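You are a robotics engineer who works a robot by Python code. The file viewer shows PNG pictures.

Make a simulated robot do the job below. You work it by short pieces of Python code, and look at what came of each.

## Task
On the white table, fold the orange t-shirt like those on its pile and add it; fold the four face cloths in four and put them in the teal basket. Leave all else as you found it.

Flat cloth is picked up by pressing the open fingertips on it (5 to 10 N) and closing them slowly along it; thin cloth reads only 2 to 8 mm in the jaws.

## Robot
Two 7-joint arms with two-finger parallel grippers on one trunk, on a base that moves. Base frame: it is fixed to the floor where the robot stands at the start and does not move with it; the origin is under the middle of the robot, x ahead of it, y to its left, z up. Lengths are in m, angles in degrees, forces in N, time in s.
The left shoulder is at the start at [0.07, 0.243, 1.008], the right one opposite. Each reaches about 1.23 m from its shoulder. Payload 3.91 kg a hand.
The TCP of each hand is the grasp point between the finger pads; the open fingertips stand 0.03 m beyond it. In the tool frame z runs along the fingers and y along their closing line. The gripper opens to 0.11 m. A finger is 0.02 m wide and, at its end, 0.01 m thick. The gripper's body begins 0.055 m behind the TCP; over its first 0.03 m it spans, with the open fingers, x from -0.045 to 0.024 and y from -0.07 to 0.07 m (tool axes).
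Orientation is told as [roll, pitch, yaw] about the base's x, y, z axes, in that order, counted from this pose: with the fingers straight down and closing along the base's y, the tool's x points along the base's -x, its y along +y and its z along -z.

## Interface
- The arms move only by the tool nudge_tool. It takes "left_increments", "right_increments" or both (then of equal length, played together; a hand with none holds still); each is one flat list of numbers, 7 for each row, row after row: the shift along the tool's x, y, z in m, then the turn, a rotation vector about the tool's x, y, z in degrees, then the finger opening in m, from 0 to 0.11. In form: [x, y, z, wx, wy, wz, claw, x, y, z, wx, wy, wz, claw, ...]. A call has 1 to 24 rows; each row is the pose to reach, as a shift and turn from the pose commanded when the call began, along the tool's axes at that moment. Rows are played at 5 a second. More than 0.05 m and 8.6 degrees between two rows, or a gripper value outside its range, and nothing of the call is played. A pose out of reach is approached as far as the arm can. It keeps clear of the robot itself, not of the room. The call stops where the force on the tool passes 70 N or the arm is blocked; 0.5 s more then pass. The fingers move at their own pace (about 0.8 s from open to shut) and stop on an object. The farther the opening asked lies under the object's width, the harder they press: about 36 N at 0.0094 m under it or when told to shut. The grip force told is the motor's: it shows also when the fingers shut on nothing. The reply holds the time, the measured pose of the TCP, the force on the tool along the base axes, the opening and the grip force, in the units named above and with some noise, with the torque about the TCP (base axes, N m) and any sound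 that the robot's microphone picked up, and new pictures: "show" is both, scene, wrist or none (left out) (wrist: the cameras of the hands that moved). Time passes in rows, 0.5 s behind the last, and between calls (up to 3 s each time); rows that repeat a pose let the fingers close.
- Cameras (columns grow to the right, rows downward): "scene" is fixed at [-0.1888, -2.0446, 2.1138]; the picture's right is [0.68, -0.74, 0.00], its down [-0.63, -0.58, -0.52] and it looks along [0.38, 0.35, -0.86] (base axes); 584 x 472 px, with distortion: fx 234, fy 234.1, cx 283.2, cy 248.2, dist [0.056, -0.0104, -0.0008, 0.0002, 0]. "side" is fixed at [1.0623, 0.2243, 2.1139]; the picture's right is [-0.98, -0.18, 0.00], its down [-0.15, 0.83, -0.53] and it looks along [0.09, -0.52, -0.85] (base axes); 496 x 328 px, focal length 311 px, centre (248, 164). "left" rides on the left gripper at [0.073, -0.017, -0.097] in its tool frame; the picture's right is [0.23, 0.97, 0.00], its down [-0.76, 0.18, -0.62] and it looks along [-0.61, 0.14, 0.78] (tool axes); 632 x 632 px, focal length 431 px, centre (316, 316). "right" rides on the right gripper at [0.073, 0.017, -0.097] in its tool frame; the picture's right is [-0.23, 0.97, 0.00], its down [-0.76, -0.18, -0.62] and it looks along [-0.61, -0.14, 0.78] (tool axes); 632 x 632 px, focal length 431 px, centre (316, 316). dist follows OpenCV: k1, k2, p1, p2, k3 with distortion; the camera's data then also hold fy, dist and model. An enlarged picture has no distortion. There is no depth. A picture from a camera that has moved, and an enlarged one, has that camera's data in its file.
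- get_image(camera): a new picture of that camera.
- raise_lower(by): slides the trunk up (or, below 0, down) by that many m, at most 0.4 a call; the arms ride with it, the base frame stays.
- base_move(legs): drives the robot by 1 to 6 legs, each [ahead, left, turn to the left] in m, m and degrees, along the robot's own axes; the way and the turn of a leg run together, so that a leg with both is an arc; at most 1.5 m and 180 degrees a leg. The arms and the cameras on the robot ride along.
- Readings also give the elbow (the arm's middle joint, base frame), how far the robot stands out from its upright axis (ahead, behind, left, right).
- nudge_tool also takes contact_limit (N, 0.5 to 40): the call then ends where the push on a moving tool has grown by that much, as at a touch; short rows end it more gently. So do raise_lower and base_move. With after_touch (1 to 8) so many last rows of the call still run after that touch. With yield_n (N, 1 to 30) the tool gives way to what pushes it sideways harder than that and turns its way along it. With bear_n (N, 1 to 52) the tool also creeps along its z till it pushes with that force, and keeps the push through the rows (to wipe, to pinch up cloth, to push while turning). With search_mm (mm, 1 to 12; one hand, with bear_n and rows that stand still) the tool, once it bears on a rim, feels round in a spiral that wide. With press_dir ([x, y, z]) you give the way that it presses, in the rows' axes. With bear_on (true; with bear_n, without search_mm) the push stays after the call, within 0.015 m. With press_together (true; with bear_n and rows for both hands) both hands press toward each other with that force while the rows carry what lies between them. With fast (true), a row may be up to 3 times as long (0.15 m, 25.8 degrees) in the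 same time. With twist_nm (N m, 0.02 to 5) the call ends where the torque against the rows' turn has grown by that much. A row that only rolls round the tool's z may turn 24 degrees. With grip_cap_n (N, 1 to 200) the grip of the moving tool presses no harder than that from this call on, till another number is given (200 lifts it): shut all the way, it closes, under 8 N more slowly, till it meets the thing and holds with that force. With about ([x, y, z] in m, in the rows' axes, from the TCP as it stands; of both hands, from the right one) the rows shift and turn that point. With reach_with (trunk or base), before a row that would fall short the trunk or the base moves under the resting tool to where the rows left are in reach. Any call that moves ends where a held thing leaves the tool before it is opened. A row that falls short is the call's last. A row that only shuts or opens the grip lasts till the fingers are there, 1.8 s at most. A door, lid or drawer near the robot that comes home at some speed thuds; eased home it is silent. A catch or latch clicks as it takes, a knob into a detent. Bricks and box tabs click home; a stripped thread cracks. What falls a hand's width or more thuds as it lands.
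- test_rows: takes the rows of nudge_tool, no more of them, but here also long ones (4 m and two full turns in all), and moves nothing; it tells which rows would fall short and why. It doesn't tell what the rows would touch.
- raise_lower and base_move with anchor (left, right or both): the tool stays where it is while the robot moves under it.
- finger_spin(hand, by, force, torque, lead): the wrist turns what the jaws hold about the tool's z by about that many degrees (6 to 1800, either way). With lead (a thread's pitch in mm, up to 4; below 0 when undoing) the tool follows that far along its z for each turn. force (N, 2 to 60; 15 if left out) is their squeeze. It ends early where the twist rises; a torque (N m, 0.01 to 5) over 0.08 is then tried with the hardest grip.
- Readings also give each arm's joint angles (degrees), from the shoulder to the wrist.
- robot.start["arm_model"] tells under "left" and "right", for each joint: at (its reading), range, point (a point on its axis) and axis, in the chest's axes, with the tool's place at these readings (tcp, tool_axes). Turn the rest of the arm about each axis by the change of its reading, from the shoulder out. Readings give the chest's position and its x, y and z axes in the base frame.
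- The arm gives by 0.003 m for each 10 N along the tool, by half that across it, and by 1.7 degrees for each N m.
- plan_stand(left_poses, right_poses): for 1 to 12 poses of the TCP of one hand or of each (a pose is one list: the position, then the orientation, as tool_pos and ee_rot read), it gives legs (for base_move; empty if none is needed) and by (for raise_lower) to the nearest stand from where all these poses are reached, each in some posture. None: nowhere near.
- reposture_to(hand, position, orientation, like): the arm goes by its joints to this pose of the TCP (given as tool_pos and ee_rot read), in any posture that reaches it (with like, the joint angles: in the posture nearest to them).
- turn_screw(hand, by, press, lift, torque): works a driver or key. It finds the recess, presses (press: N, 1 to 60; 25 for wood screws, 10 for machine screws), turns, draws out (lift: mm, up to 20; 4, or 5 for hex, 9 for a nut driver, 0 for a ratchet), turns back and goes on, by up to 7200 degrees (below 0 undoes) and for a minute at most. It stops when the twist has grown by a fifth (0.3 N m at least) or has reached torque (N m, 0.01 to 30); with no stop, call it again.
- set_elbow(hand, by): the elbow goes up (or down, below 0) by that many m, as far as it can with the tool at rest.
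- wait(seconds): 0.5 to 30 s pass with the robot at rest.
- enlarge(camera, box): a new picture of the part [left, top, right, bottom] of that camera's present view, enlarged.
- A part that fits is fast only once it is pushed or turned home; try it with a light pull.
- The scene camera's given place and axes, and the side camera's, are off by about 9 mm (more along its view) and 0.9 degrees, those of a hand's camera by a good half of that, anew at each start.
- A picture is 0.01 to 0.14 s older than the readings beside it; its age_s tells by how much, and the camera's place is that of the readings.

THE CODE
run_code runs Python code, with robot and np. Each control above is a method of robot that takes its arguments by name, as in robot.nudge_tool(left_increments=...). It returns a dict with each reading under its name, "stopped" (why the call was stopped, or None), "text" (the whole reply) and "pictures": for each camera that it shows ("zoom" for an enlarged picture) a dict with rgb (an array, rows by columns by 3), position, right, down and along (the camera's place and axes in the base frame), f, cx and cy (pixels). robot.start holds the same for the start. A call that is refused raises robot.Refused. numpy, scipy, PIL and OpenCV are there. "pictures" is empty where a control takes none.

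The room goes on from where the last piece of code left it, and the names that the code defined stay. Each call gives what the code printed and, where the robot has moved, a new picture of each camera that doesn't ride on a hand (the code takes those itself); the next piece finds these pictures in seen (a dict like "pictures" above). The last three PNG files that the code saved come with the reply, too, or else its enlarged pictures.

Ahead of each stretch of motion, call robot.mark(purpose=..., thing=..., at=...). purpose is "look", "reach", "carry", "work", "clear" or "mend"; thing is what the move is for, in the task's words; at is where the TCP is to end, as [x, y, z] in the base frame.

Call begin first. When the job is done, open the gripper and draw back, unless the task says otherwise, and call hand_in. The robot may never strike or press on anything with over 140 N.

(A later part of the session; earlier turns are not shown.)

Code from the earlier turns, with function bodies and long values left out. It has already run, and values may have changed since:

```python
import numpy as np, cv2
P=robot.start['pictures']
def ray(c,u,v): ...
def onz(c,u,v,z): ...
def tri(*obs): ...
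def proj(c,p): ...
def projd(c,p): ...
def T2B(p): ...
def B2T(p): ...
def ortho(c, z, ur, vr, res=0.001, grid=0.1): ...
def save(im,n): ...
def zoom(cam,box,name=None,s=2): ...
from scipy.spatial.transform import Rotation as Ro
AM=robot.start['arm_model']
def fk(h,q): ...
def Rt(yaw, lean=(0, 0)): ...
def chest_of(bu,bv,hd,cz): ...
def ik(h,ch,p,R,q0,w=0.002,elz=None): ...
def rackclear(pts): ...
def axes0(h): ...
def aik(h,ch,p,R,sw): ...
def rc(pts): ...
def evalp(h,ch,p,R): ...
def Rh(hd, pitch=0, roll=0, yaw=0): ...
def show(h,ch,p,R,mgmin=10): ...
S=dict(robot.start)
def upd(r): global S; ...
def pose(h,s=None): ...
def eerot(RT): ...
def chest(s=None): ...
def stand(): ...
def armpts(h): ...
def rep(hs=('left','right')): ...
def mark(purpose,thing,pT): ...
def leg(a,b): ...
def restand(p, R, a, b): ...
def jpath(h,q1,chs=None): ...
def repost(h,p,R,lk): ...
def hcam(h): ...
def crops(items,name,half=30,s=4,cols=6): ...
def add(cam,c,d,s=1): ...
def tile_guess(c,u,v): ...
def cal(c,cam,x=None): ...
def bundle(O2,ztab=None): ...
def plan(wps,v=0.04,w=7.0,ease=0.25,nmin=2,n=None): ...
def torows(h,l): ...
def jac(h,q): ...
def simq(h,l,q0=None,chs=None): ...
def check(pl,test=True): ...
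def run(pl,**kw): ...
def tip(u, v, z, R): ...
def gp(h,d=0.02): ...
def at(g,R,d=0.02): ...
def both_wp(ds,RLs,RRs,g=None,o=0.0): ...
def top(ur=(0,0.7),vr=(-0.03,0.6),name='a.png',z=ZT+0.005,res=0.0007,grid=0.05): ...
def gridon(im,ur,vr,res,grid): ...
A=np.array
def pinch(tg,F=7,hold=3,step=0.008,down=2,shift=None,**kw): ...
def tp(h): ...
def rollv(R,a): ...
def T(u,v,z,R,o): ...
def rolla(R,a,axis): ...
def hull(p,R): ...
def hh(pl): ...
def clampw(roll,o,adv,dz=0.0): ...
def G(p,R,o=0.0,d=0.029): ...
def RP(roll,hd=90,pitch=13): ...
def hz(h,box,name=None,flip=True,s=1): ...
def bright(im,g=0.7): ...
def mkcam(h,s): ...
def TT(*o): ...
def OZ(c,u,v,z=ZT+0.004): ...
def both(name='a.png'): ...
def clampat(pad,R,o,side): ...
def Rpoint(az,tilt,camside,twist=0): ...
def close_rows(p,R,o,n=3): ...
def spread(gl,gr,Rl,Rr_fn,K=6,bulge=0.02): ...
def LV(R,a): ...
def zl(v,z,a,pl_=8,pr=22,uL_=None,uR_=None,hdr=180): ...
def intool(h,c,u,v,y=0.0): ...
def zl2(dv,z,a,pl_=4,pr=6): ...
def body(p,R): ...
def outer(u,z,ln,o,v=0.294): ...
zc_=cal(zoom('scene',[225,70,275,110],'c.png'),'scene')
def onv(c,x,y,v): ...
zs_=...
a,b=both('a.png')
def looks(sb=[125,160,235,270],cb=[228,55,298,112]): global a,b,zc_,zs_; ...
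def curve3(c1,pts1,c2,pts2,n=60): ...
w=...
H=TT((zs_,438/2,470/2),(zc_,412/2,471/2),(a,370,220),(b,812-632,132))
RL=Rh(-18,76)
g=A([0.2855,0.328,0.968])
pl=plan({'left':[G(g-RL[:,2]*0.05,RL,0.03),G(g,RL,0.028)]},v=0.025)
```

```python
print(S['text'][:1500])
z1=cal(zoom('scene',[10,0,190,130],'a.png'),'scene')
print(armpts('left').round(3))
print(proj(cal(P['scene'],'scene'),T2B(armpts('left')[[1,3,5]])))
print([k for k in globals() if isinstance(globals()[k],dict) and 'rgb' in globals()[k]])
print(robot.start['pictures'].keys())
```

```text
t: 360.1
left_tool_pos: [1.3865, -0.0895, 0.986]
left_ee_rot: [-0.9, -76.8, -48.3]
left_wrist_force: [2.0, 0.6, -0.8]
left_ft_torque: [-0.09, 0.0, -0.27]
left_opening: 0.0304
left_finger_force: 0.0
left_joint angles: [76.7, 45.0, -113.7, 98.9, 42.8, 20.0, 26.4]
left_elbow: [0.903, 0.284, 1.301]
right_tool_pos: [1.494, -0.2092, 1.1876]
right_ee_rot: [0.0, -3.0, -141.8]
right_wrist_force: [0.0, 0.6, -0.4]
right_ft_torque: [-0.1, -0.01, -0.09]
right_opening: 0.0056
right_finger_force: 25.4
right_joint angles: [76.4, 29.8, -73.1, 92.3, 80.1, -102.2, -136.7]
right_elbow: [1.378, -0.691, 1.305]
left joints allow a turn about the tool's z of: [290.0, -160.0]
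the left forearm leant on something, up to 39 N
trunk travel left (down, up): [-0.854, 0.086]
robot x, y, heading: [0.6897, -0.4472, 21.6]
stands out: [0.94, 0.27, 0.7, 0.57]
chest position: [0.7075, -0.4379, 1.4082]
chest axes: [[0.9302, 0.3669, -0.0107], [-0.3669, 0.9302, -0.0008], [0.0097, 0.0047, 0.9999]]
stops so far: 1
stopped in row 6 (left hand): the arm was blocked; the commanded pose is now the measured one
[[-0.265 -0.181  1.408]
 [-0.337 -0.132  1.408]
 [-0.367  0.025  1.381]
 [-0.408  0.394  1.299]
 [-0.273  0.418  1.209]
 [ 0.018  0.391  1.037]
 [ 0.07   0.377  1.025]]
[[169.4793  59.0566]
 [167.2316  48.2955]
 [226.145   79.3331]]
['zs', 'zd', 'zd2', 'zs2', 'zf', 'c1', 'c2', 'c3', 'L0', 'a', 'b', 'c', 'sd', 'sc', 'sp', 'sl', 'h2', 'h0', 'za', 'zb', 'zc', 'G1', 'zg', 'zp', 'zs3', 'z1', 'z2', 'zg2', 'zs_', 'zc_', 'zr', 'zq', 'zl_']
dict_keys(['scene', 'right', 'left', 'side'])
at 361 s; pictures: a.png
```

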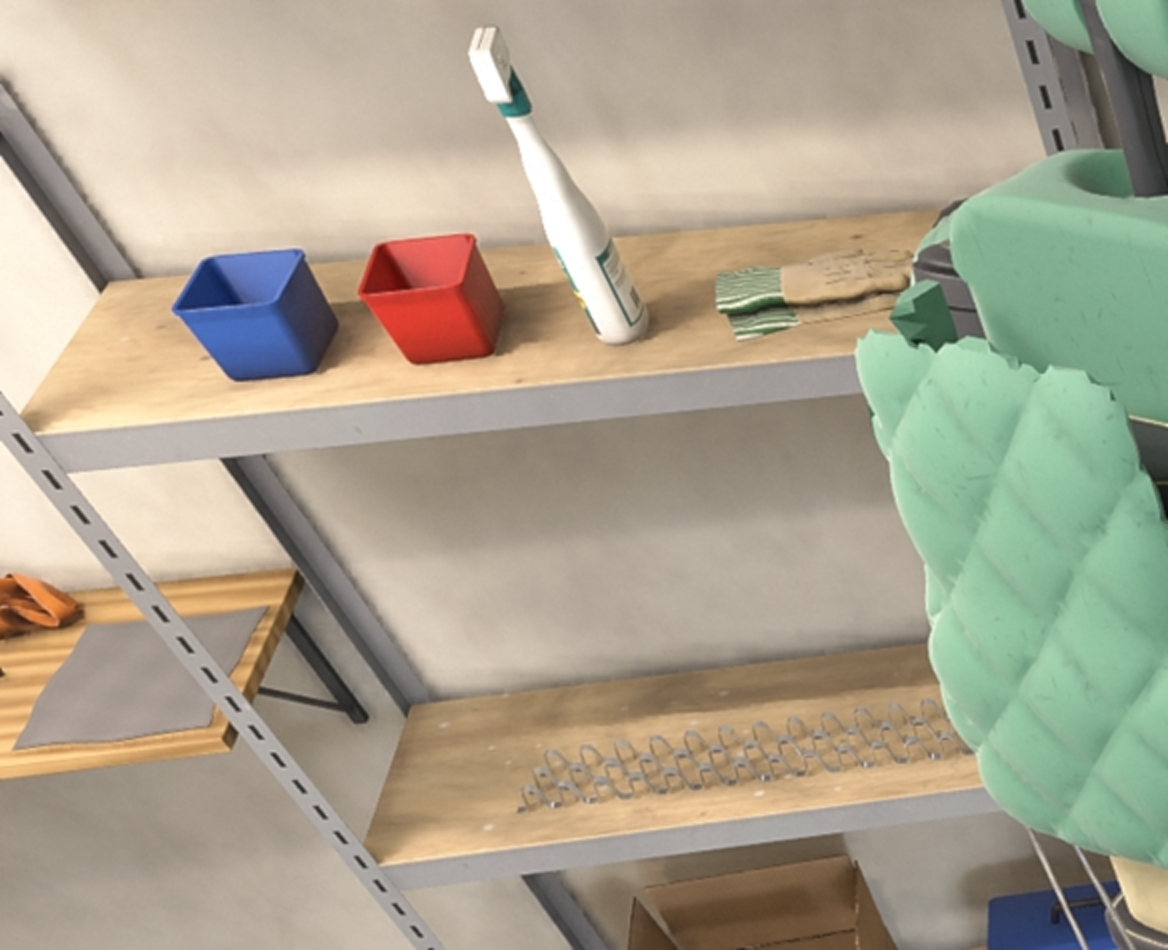

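```python
def rc5(pts):
    s=np.linspace(0,1,8)[:,None]; p=np.vstack([pts[i]*(1-s)+pts[i+1]*s for i in range(1,6)])
    du=p[:,0]+0.25; dv=0.47-p[:,1]
    return np.where((du>0)|(dv>0),np.hypot(np.maximum(du,0),np.maximum(dv,0)),np.maximum(du,dv)).min()
def simq(h,l,q0=None,chs=None):
    cp,cR=chs or chest(); q=np.array(S[h+'_joint angles'] if q0 is None else q0,float); Q=[];E=[];C=[];er=0
    for p,R,o in l:
        pl=cR.T@(p-cp); Rl=cR.T@R
        for it in range(4):
            pp,RR,J=jac(h,q); e=np.r_[pl-pp,Ro.from_matrix(Rl@RR.T).as_rotvec()]
            q=q+np.degrees(J.T@np.linalg.solve(J@J.T+1e-4*np.eye(6),e))
        pp,RR,pts=fk(h,q); er=max(er,np.linalg.norm(pp-pl)); pts=pts@cR.T+cp; Q.append(q.copy());E.append(pts[3]);C.append(rc5(pts))
    return np.array(Q),np.array(E),np.array(C),er
_run=run
def run(pl,minclr=0.085,**kw):
    if 'left' in pl:
        C=simq('left',pl['left'])[2]
        assert C.min()>=min(minclr,rc5(armpts('left'))-0.004),('rack clearance',C.round(3))
    if 'right' in pl: assert simq('right',pl['right'])[1][:,0].max()<0.61,'right elbow near wall'
    r=_run(pl,**kw)
    for l in r['text'].split('\n'):
        if 'leant' in l or 'thud' in l or 'heard' in l: print('!!',l)
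    return r
print(rc5(armpts('left')))
mark('mend','purple face cloth',pose('left')[0])
r=upd(robot.set_elbow(hand='left',by=-0.28)); rep(['left']); print(rc5(armpts('left')),[l for l in r['text'].split('\n') if 'lean' in l or 'elbow' in l])
s0=robot.start['pictures']['scene']['rgb']; s1=robot.get_image(camera='scene')['pictures']['scene']['rgb']
save(cv2.resize(np.hstack([s0[0:190,0:200],s1[0:190,0:200]]),None,fx=3,fy=3,interpolation=cv2.INTER_CUBIC),'a.png')
```

```text
0.05244721311971634
left p [0.2005 0.3466 0.9837] z [ 0.94 -0.26 -0.23] y [0.27 0.96 0.  ] open 0.0304 grip 0.0 F [ 1.2  1.8 -0.9] q [ 28.  37. -44.  98. -74.  35. 116.] el [-0.46  0.23  1.03] clr 0.16
t 364.7 stopped None stand [-0.179 -0.338 55.5  ] chest z 1.4084 []
0.14682666134813793 ['left_elbow: [0.774, 0.179, 1.029]', 'right_elbow: [1.378, -0.69, 1.305]', 'the left forearm leant on something, up to 4 N']
at 365 s; pictures: scene, side, a.png
```

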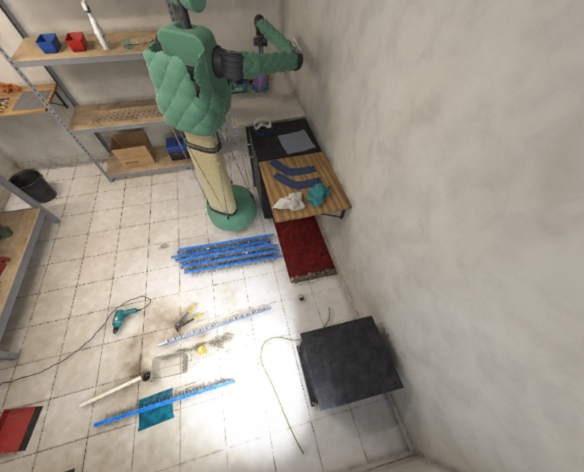

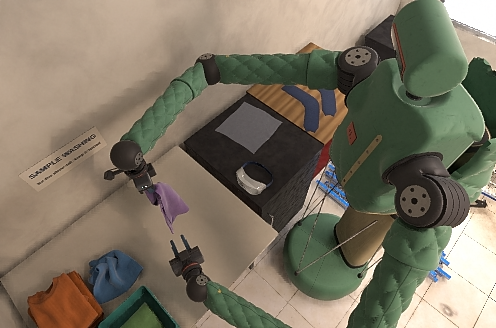

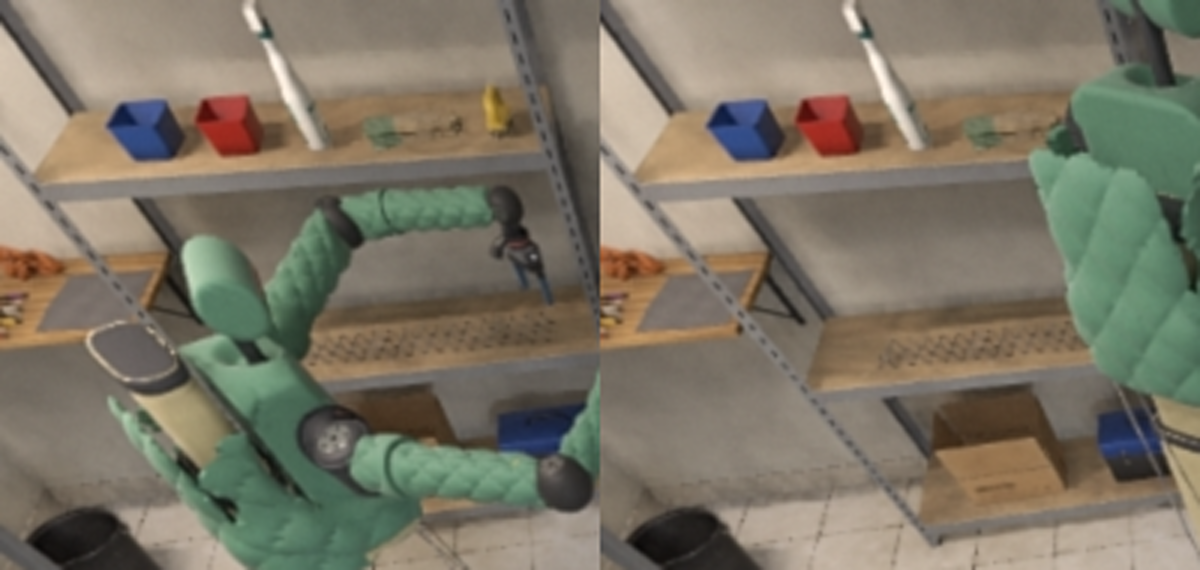

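```python
print(A(AM['left']['range']),A(AM['right']['range']))
a,b=both(None)
H=TT((zs_,439/2,461/2),(zc_,413/2,471/2),(b,808-632,135)); print(H)
RL=Rh(-14,74); g=A([0.2855,0.329,0.967])
pl=plan({'left':[G(g-RL[:,2]*0.03,RL,0.03),G(g,RL,0.028)]},v=0.02); check(pl); print(hh(pl).min())
```

```text
[[ -66.  170.]
 [ -23.  147.]
 [-147.  147.]
 [   2.  144.]
 [-164.  164.]
 [-115.  115.]
 [-172.  172.]] [[ -66.  170.]
 [ -23.  147.]
 [-147.  147.]
 [   2.  144.]
 [-164.  164.]
 [-115.  115.]
 [-172.  172.]]
(array([0.2586, 0.3348, 0.9643]), [0.0015, 0.0011, 0.0009])
left 4 rows; qend [ 33.  33. -50.  94. -82.  32. 124.] margin [96. 56. 97. 47. 82. 81. 48.] err 0.000 el end [-0.4   0.25  1.03] el zmin 1.03 umax -0.40 clr 0.15
every row is in reach
0.141
at 366 s; pictures: scene, side
```

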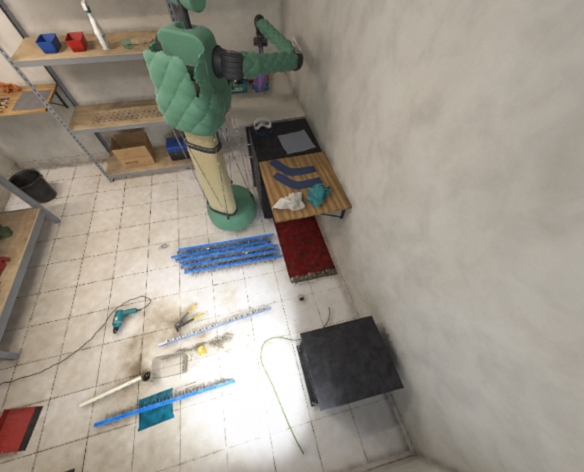

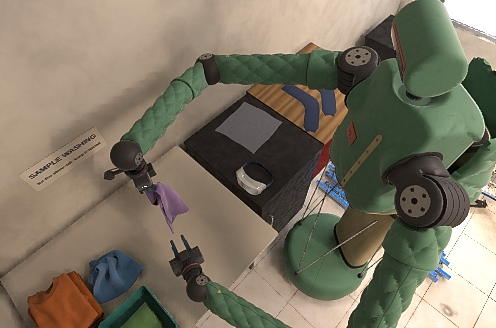

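```python
g=A([0.284,0.3275,0.966])
pl=plan({'left':[G(g-RL[:,2]*0.03,RL,0.03),G(g,RL,0.028)]},v=0.02)
mark('reach','purple face cloth',pl['left'][-1][0])
run(pl); rep(['left'])
looks([145,185,215,255])
```

```text
left p [0.2552 0.3369 0.9749] z [ 0.93 -0.23 -0.27] y [ 0.24  0.97 -0.  ] open 0.0273 grip 0.1 F [ 1.1  1.7 -0.9] q [ 33.  34. -50.  96. -82.  32. 124.] el [-0.41  0.25  1.03] clr 0.17
t 367.7 stopped None stand [-0.179 -0.338 55.4  ] chest z 1.4083 []
at 368 s; pictures: scene, side, a.png, b.png, c.png
```

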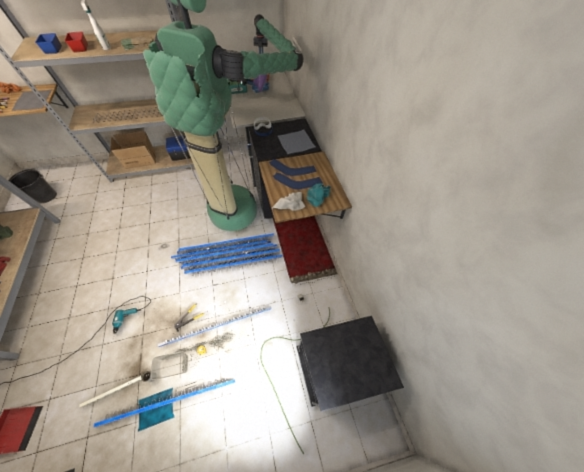

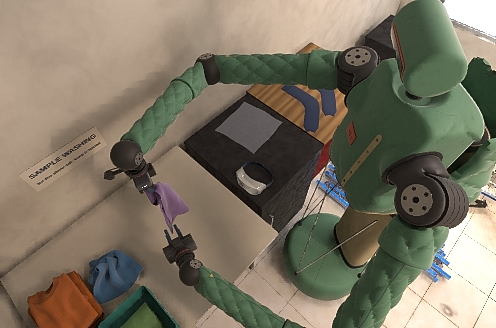

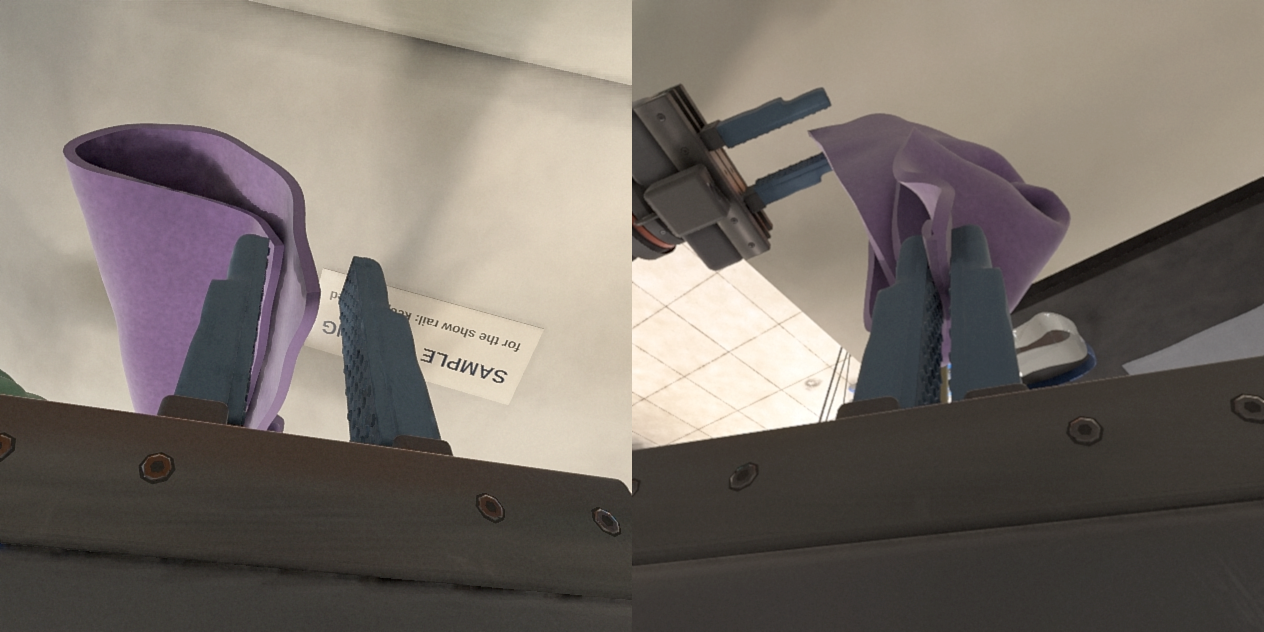

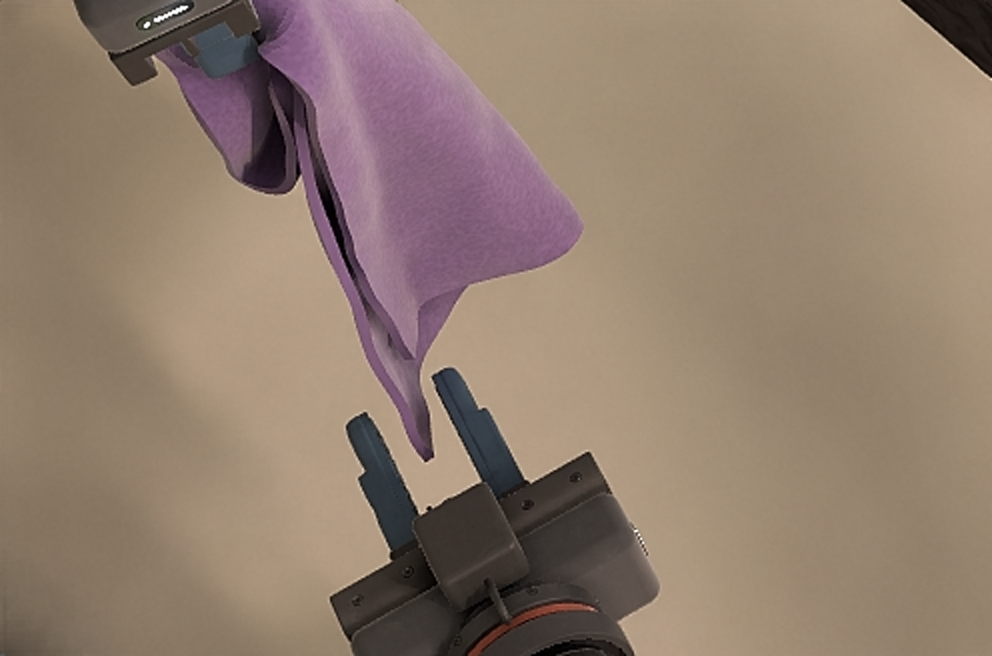

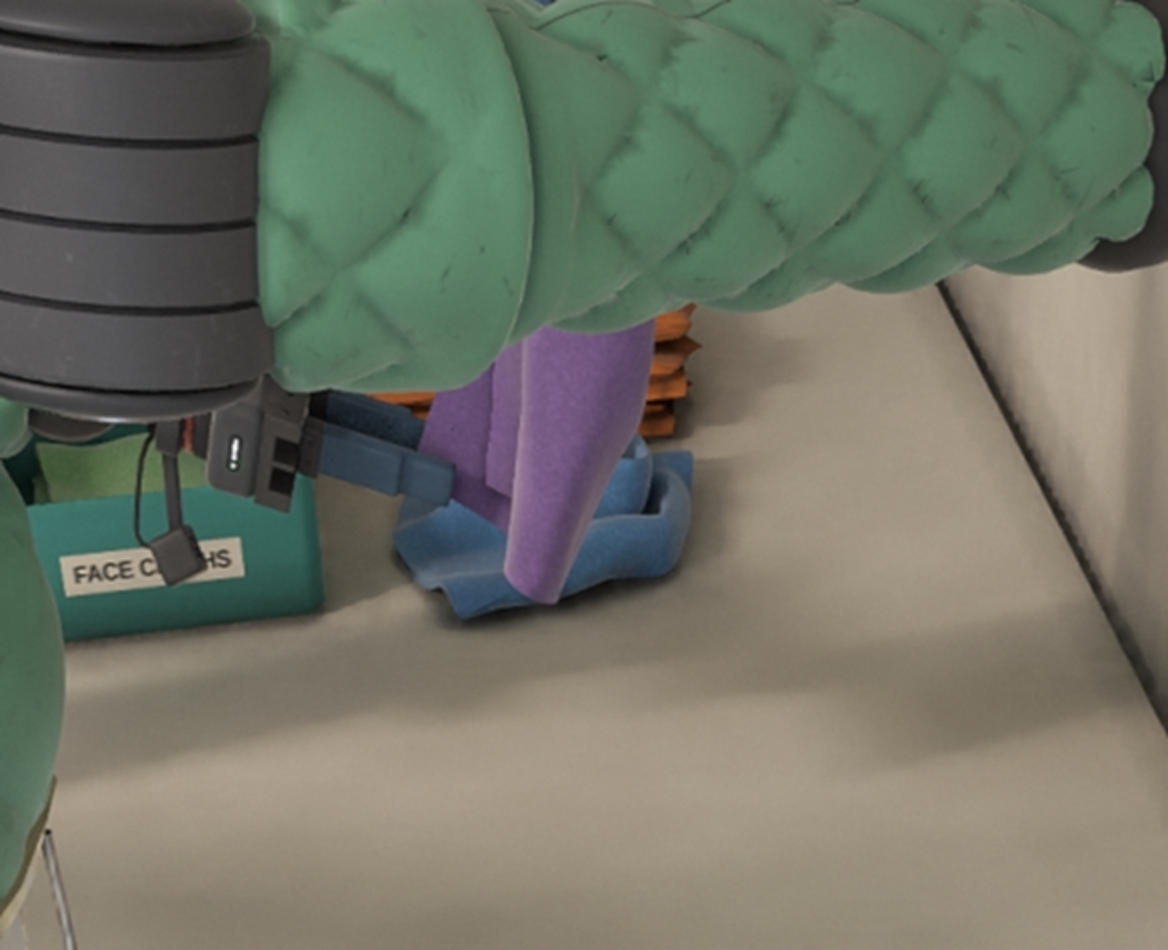

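```python
p,R,o=G(A([0.2865,0.3275,0.968]),RL)
run({'left':close_rows(p,R,0.028)}); rep(['left'])
def ptsq(h,q):
    cp,cR=chest(); pp,RR,pts=fk(h,A(q,float)); return pts@cR.T+cp, cR@pp+cp, cR@RR
for g,R in [((0.20,0.28,1.16),Rh(0,10)),((0.20,0.28,1.16),Rh(0,20)),((0.20,0.24,1.16),Rh(0,15)),((0.24,0.28,1.16),Rh(0,15))]:
    q,mg,pts=aik('left',chest(),G(g,R)[0],R,np.arange(30,111,20))
    print(g)
    for qq,m in zip(q,mg): P_=ptsq('left',qq)[0]; print('  ',qq.round(),round(m),P_[3].round(2),round(rc5(P_),3))
```

```text
left p [0.2598 0.3343 0.9755] z [ 0.93 -0.23 -0.28] y [0.24 0.97 0.  ] open 0.0028 grip 35.6 F [ 1.2  1.9 -0.7] q [ 33.  34. -50.  96. -83.  32. 125.] el [-0.41  0.25  1.03] clr 0.18
t 369.2 stopped None stand [-0.179 -0.338 55.4  ] chest z 1.4083 []
(0.2, 0.28, 1.16)
   [  43.   13.  -32.  111.   46. -126.   -2.] -11 [-0.2   0.24  1.04] 0.233
   [  54.   25.  -48.  111.   62. -112.   10.] 3 [-0.27  0.33  1.13] 0.141
   [ 69.  34. -67. 111.  74. -96.  16.] 19 [-0.31  0.39  1.25] 0.084
   [ 88.  37. -91. 111.  84. -79.  19.] 33 [-0.32  0.41  1.39] 0.061
   [ 107.   34. -114.  111.   94.  -62.   20.] 33 [-0.3   0.39  1.53] 0.076
(0.2, 0.28, 1.16)
   [  40.   16.  -30.  115.   47. -116.   -2.] -1 [-0.23  0.24  1.03] 0.229
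   [  51.   28.  -46.  115.   60. -102.    9.] 13 [-0.3   0.32  1.12] 0.143
   [ 67.  38. -66. 115.  71. -86.  16.] 29 [-0.35  0.38  1.24] 0.086
   [ 87.  41. -91. 115.  80. -69.  20.] 29 [-0.36  0.41  1.39] 0.062
   [ 108.   37. -116.  115.   88.  -52.   23.] 29 [-0.34  0.4   1.53] 0.075
(0.2, 0.24, 1.16)
   [  41.   13.  -33.  117.   46. -122.    2.] -7 [-0.21  0.23  1.03] 0.243
   [  52.   26.  -48.  117.   61. -108.   13.] 7 [-0.28  0.32  1.12] 0.148
   [ 68.  35. -68. 117.  72. -92.  21.] 23 [-0.32  0.38  1.25] 0.086
   [ 88.  38. -91. 117.  81. -75.  25.] 27 [-0.33  0.41  1.39] 0.061
   [ 108.   34. -114.  117.   89.  -57.   27.] 27 [-0.31  0.39  1.53] 0.076
(0.24, 0.28, 1.16)
   [  44.   12.  -33.  109.   45. -119.   -2.] -4 [-0.19  0.24  1.04] 0.238
   [  55.   24.  -49.  109.   60. -106.    9.] 9 [-0.25  0.33  1.13] 0.143
   [ 70.  32. -68. 109.  72. -91.  16.] 24 [-0.29  0.38  1.25] 0.085
   [ 88.  35. -91. 109.  82. -74.  20.] 35 [-0.3   0.41  1.39] 0.062
   [ 106.   31. -113.  109.   93.  -57.   21.] 34 [-0.28  0.39  1.53] 0.077
at 369 s; pictures: scene, side
```

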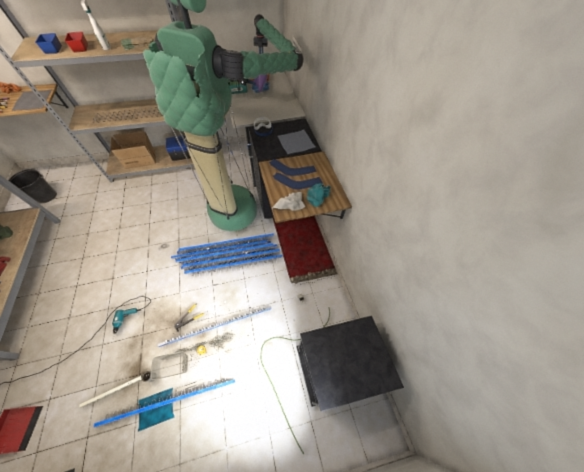

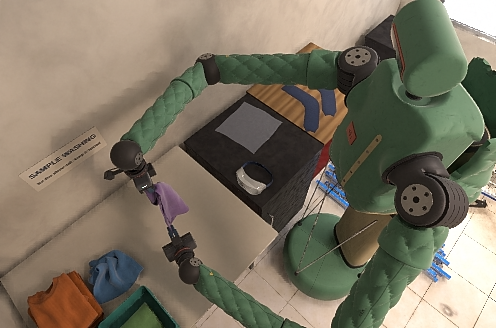

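```python
w={'right':[G((0.40,0.285,1.09),rollv(Rh(230),10)),G((0.435,0.255,0.99),Rh(195,28)),G((0.44,0.235,0.93),Rh(165,42))]}
pl=plan(w,v=0.035,w=7.5); check(pl); print(hh(pl).min(), [round(np.linalg.norm(p+R[:,2]*0.029-tp('left')),3) for p,R,o in pl['right']])
print('umax',max(hull(p,R)[:,0].max() for p,R,o in pl['right']))
RH=Rh(0,18); pH=G((0.19,0.28,1.16),RH)[0]
q1=aik('left',chest(),pH,RH,A([50.]))[0][0]; q0=A(S['left_joint angles'])
for s in np.linspace(0,1,9):
    P_,pp,RR=ptsq('left',q0+(q1-q0)*s); print(round(s,2),(pp+RR[:,2]*0.029).round(3),RR[:,2].round(2),round(rc5(P_),3),round(body(pp,RR)[:,2].min(),3))
```

```text
right 17 rows; qend [ 50.  39. -59.  77. 102. -80. -84.] margin [95. 53. 74. 53. 62. 14. 35.] err 0.000 el end [ 0.52 -0.3   1.14] el zmin 1.14 umax 0.54 
every row is in reach
0.12 [np.float64(0.201), np.float64(0.195), np.float64(0.187), np.float64(0.18), np.float64(0.172), np.float64(0.167), np.float64(0.164), np.float64(0.163), np.float64(0.164), np.float64(0.165), np.float64(0.167), np.float64(0.17), np.float64(0.173), np.float64(0.177), np.float64(0.18), np.float64(0.182), np.float64(0.183)]
umax 0.6441544394033997
0.0 [0.283 0.323 0.976] [ 0.93 -0.23 -0.27] 0.16 0.914
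0.12 [0.312 0.353 1.088] [ 1.   -0.07  0.04] 0.158 0.987
0.25 [0.317 0.399 1.171] [0.96 0.17 0.21] 0.154 1.046
0.38 [0.311 0.443 1.213] [0.89 0.41 0.2 ] 0.152 1.087
0.5 [0.302 0.467 1.218] [0.82 0.57 0.02] 0.152 1.115
0.62 [0.292 0.46  1.199] [ 0.76  0.6  -0.26] 0.15 1.132
0.75 [0.276 0.419 1.175] [ 0.68  0.48 -0.56] 0.148 1.156
0.88 [0.245 0.354 1.161] [ 0.54  0.25 -0.8 ] 0.146 1.19
1.0 [0.192 0.282 1.166] [ 0.32  0.01 -0.95] 0.142 1.238
at 369 s; pictures: scene, side
```

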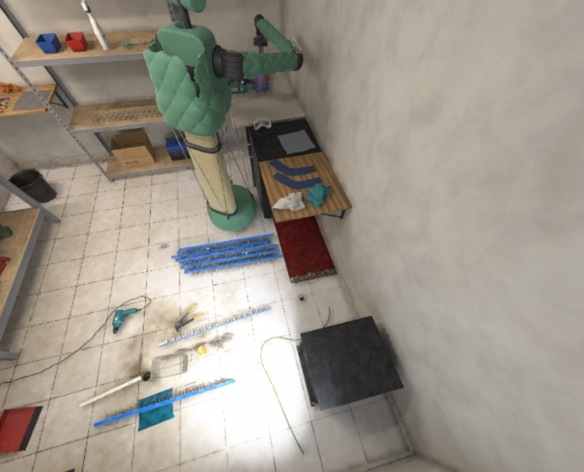

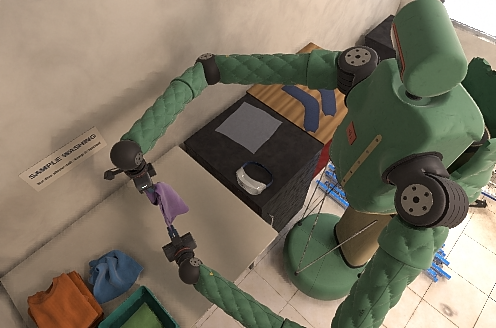

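```python
w['right']+= [G((0.443,0.232,0.928),Rh(163,44),0.03),G((0.455,0.215,0.94),Rh(158,48),0.04)]
pl=plan(w,v=0.035,w=7.5); check(pl,False); print('umax',max(hull(p,R)[:,0].max() for p,R,o in pl['right']))
mark('clear','purple face cloth',pl['right'][-1][0])
run(pl); rep(['right'])
looks([125,165,235,265],[228,65,298,122])
```

```text
right 19 rows; qend [ 47.  42. -55.  80. 107. -76. -82.] margin [95. 53. 74. 53. 57. 14. 35.] err 0.000 el end [ 0.52 -0.34  1.14] el zmin 1.14 umax 0.54 
umax 0.6685949566940195
right p [0.4731 0.2086 0.9603] z [-0.69  0.28 -0.67] y [-0.37 -0.93  0.  ] open 0.0406 grip 0.1 F [-0.8  1.7  0.6] q [ 46.  42. -55.  81. 106. -76. -80.] el [ 0.53 -0.34  1.14] 
t 374.2 stopped None stand [-0.179 -0.338 55.4  ] chest z 1.408 []
at 374 s; pictures: scene, side, a.png, b.png, c.png
```

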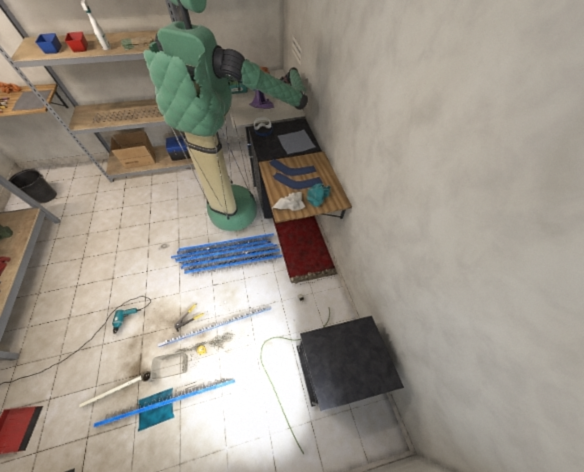

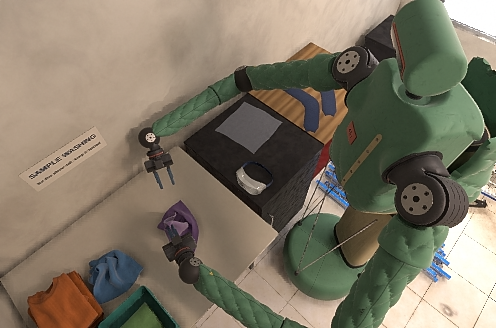

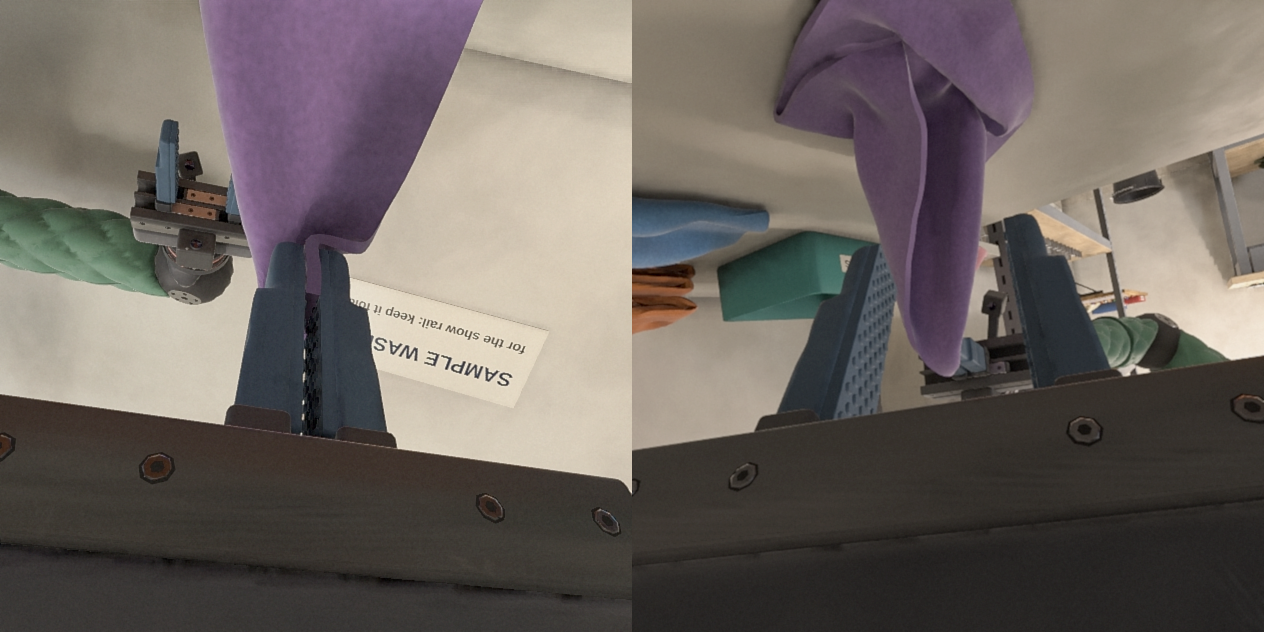

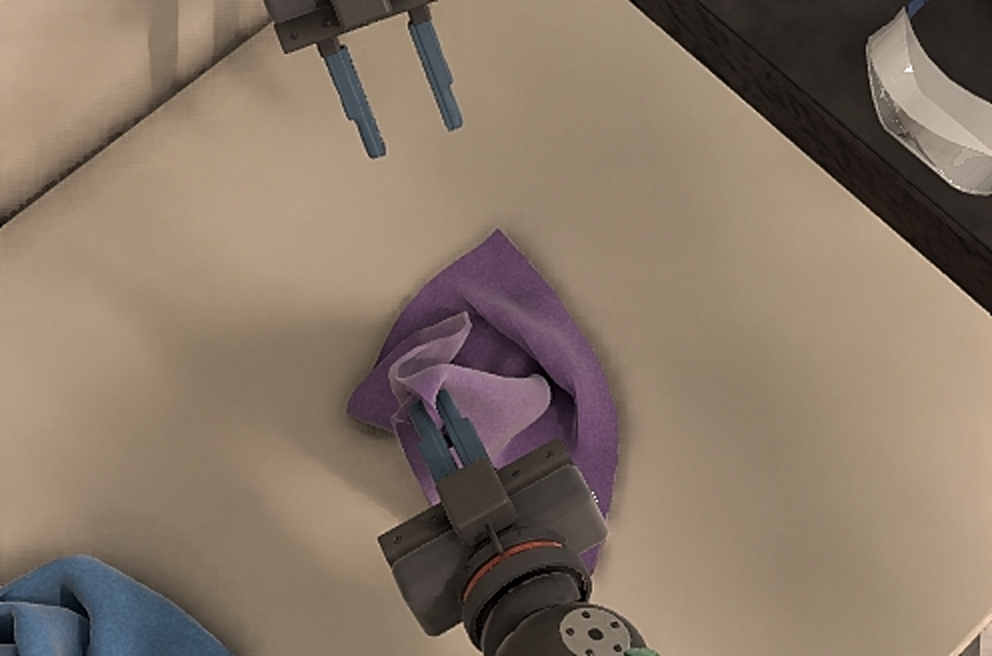

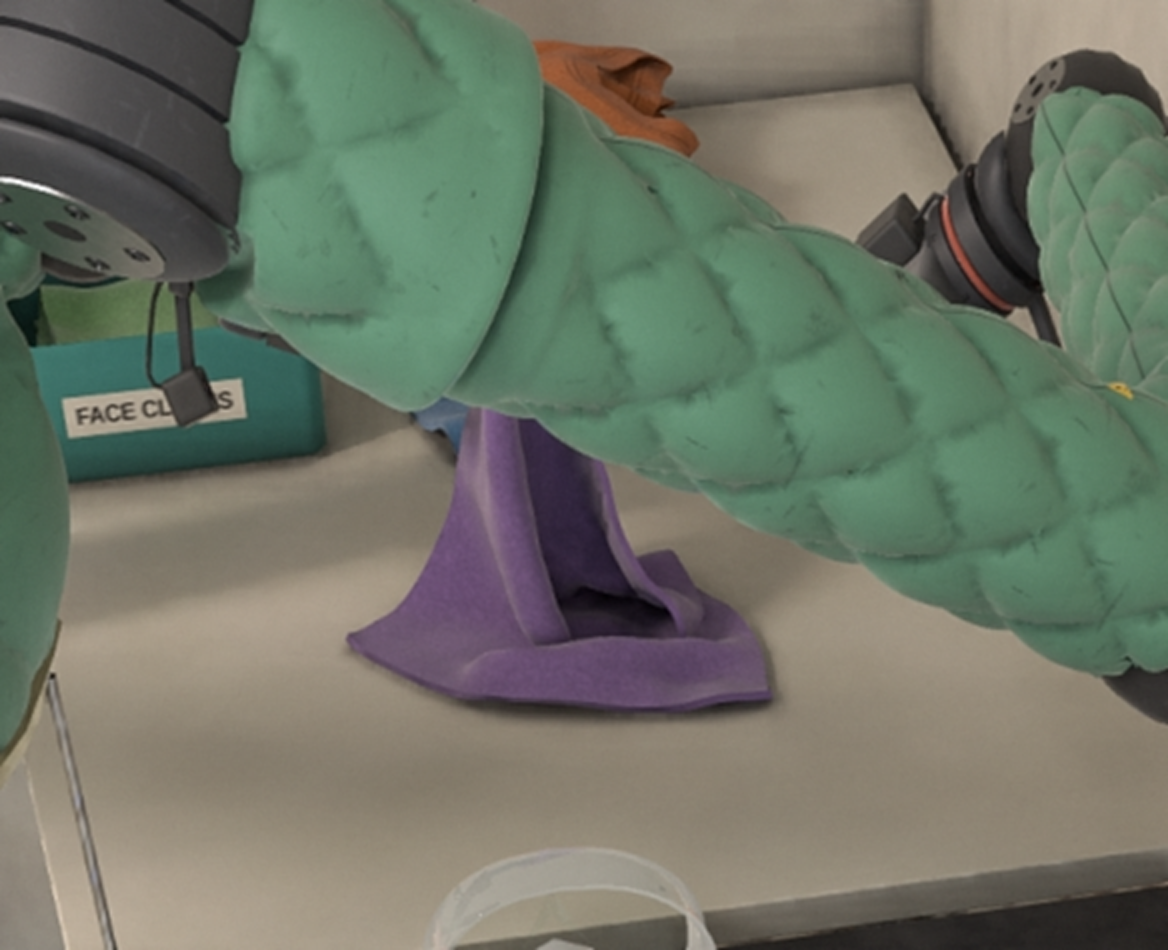

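```python
mark('carry','purple face cloth',pH)
r=repost('left',pH,RH,q1); print([l for l in r['text'].split('\n') if 'lean' in l]); rep(['left']); print(rc5(armpts('left')))
r=upd(robot.wait(seconds=1.0))
looks([145,170,245,270],[228,55,298,112])
```

```text
['the left forearm leant on something, up to 56 N']
left p [0.2871 0.3321 1.0912] z [ 0.9  -0.17 -0.39] y [ 0.18  0.98 -0.  ] open 0.0028 grip 36.0 F [ 0.7  1.6 -1.2] q [  87.   40. -112.  103.  -72.    0.  153.] el [-0.35  0.4   1.37] clr 0.07
t 379.2 stopped stopped (left hand): the arm was blocked; the commanded pose is now the measured one stand [-0.179 -0.338 55.4  ] chest z 1.4081 []
0.05889585589259466
at 381 s; pictures: scene, side, a.png, b.png, c.png
```

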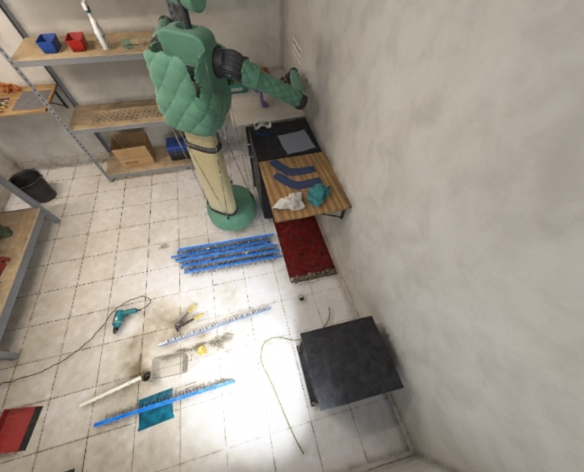

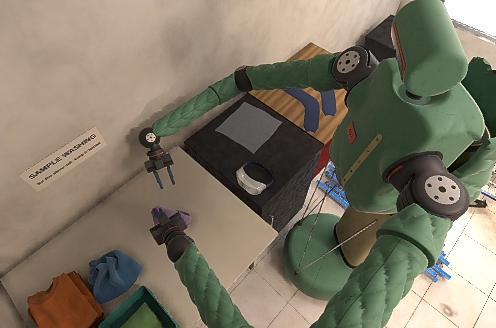

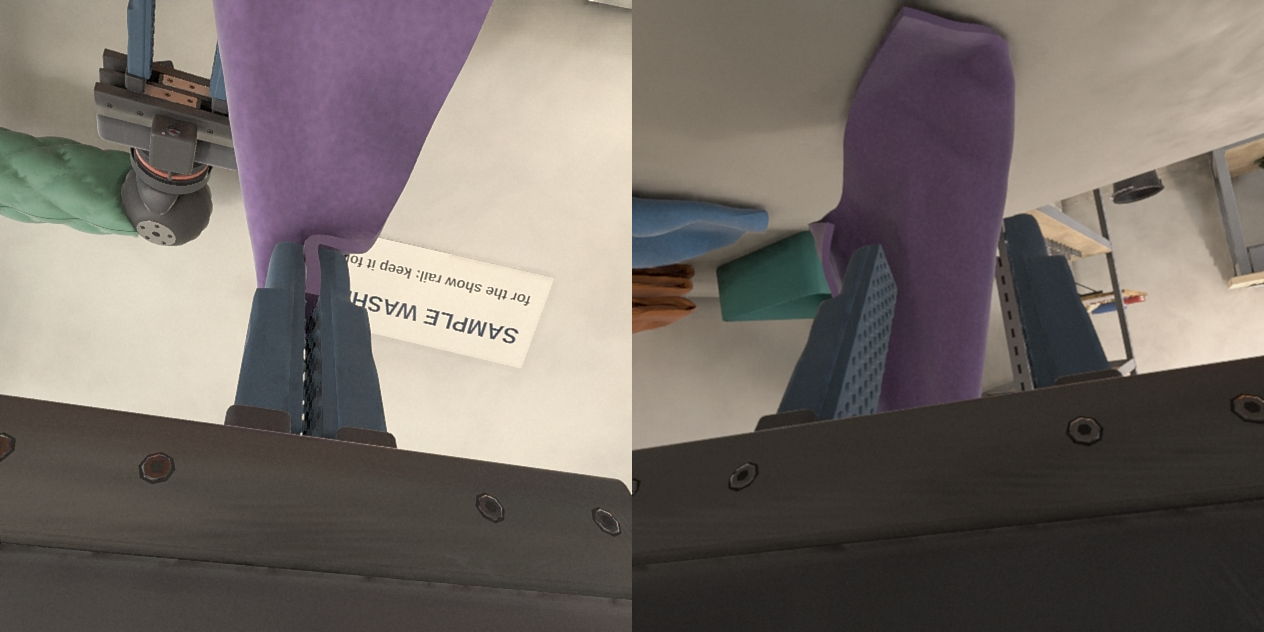

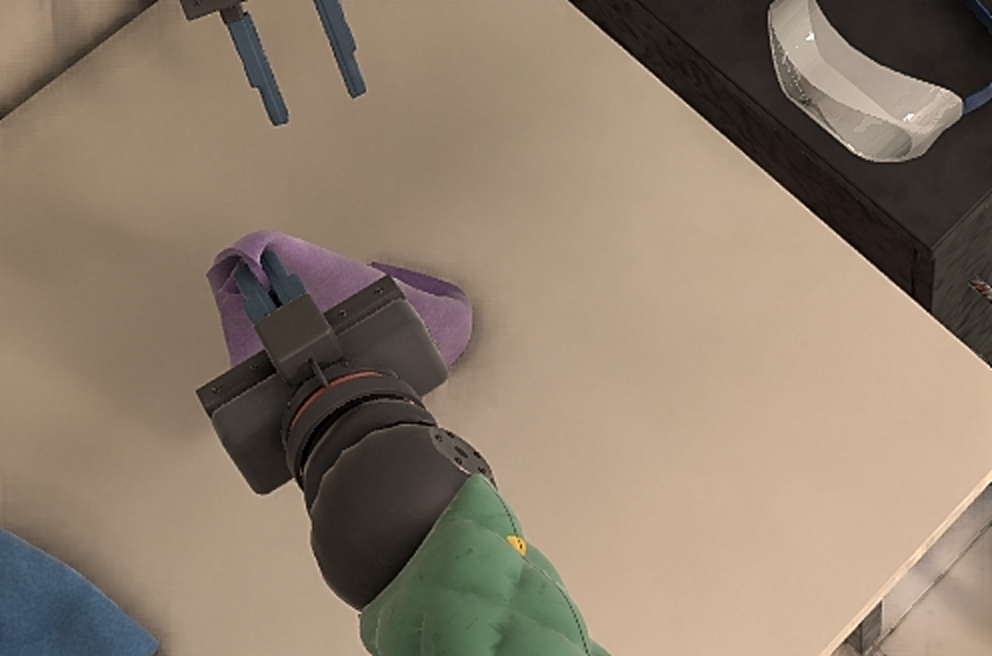

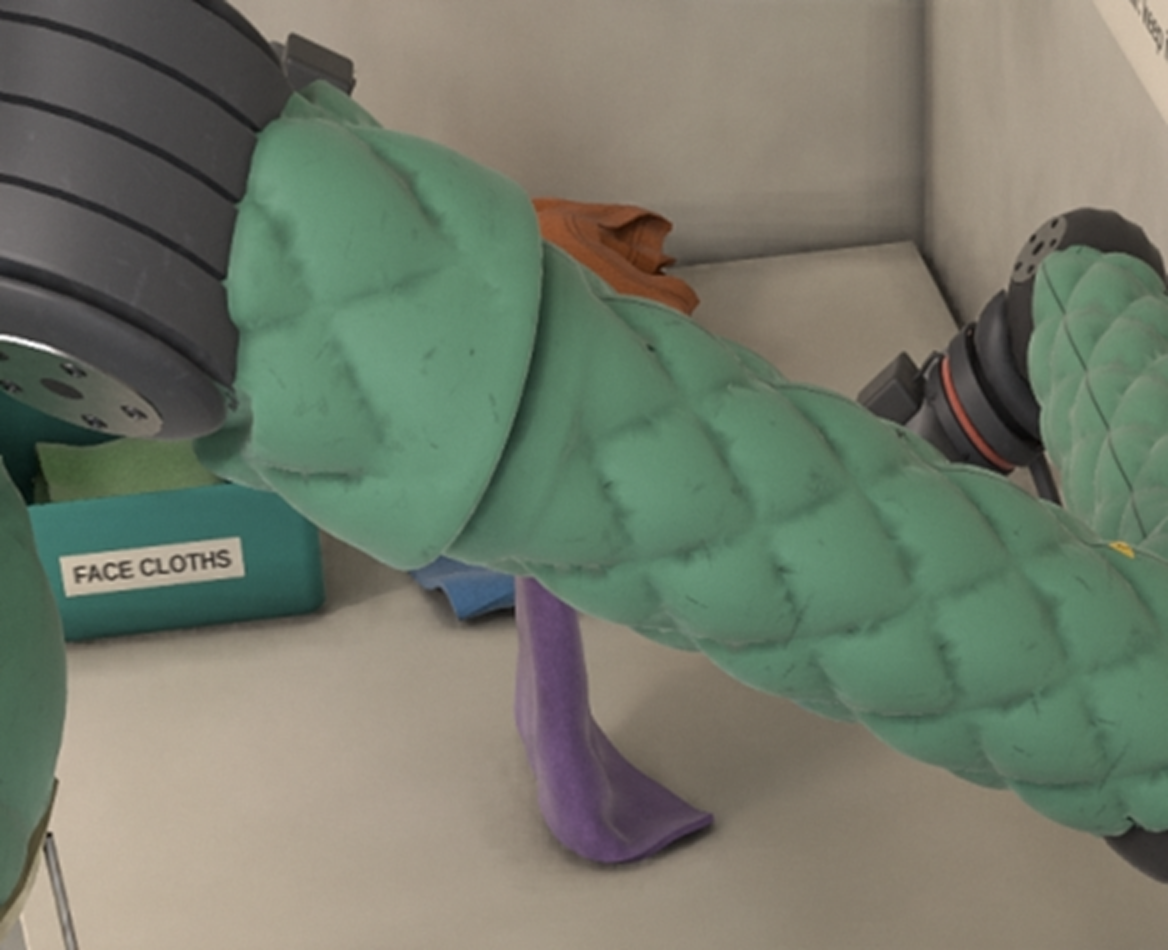

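```python
zc0=cal(zoom('scene',[160,165,300,280],'a.png'),'scene')
zs0=cal(zoom('side',[270,150,470,320],'b.png'),'side')
print(armpts('left').round(3), stand(), S['text'].split('stands out')[1][:40])
s1=robot.get_image(camera='scene')['pictures']['scene']['rgb']
save(cv2.resize(np.hstack([s0[0:190,0:200],s1[0:190,0:200]]),None,fx=3,fy=3,interpolation=cv2.INTER_CUBIC),'c.png')
```

```text
[[-0.265 -0.184  1.409]
 [-0.336 -0.135  1.409]
 [-0.35   0.026  1.401]
 [-0.349  0.405  1.367]
 [-0.2    0.415  1.301]
 [ 0.109  0.36   1.171]
 [ 0.159  0.35   1.15 ]] [-0.1796 -0.3383 55.5   ] : [0.91, 0.27, 0.65, 0.68]
chest positio
at 381 s; pictures: a.png, b.png, c.png
```

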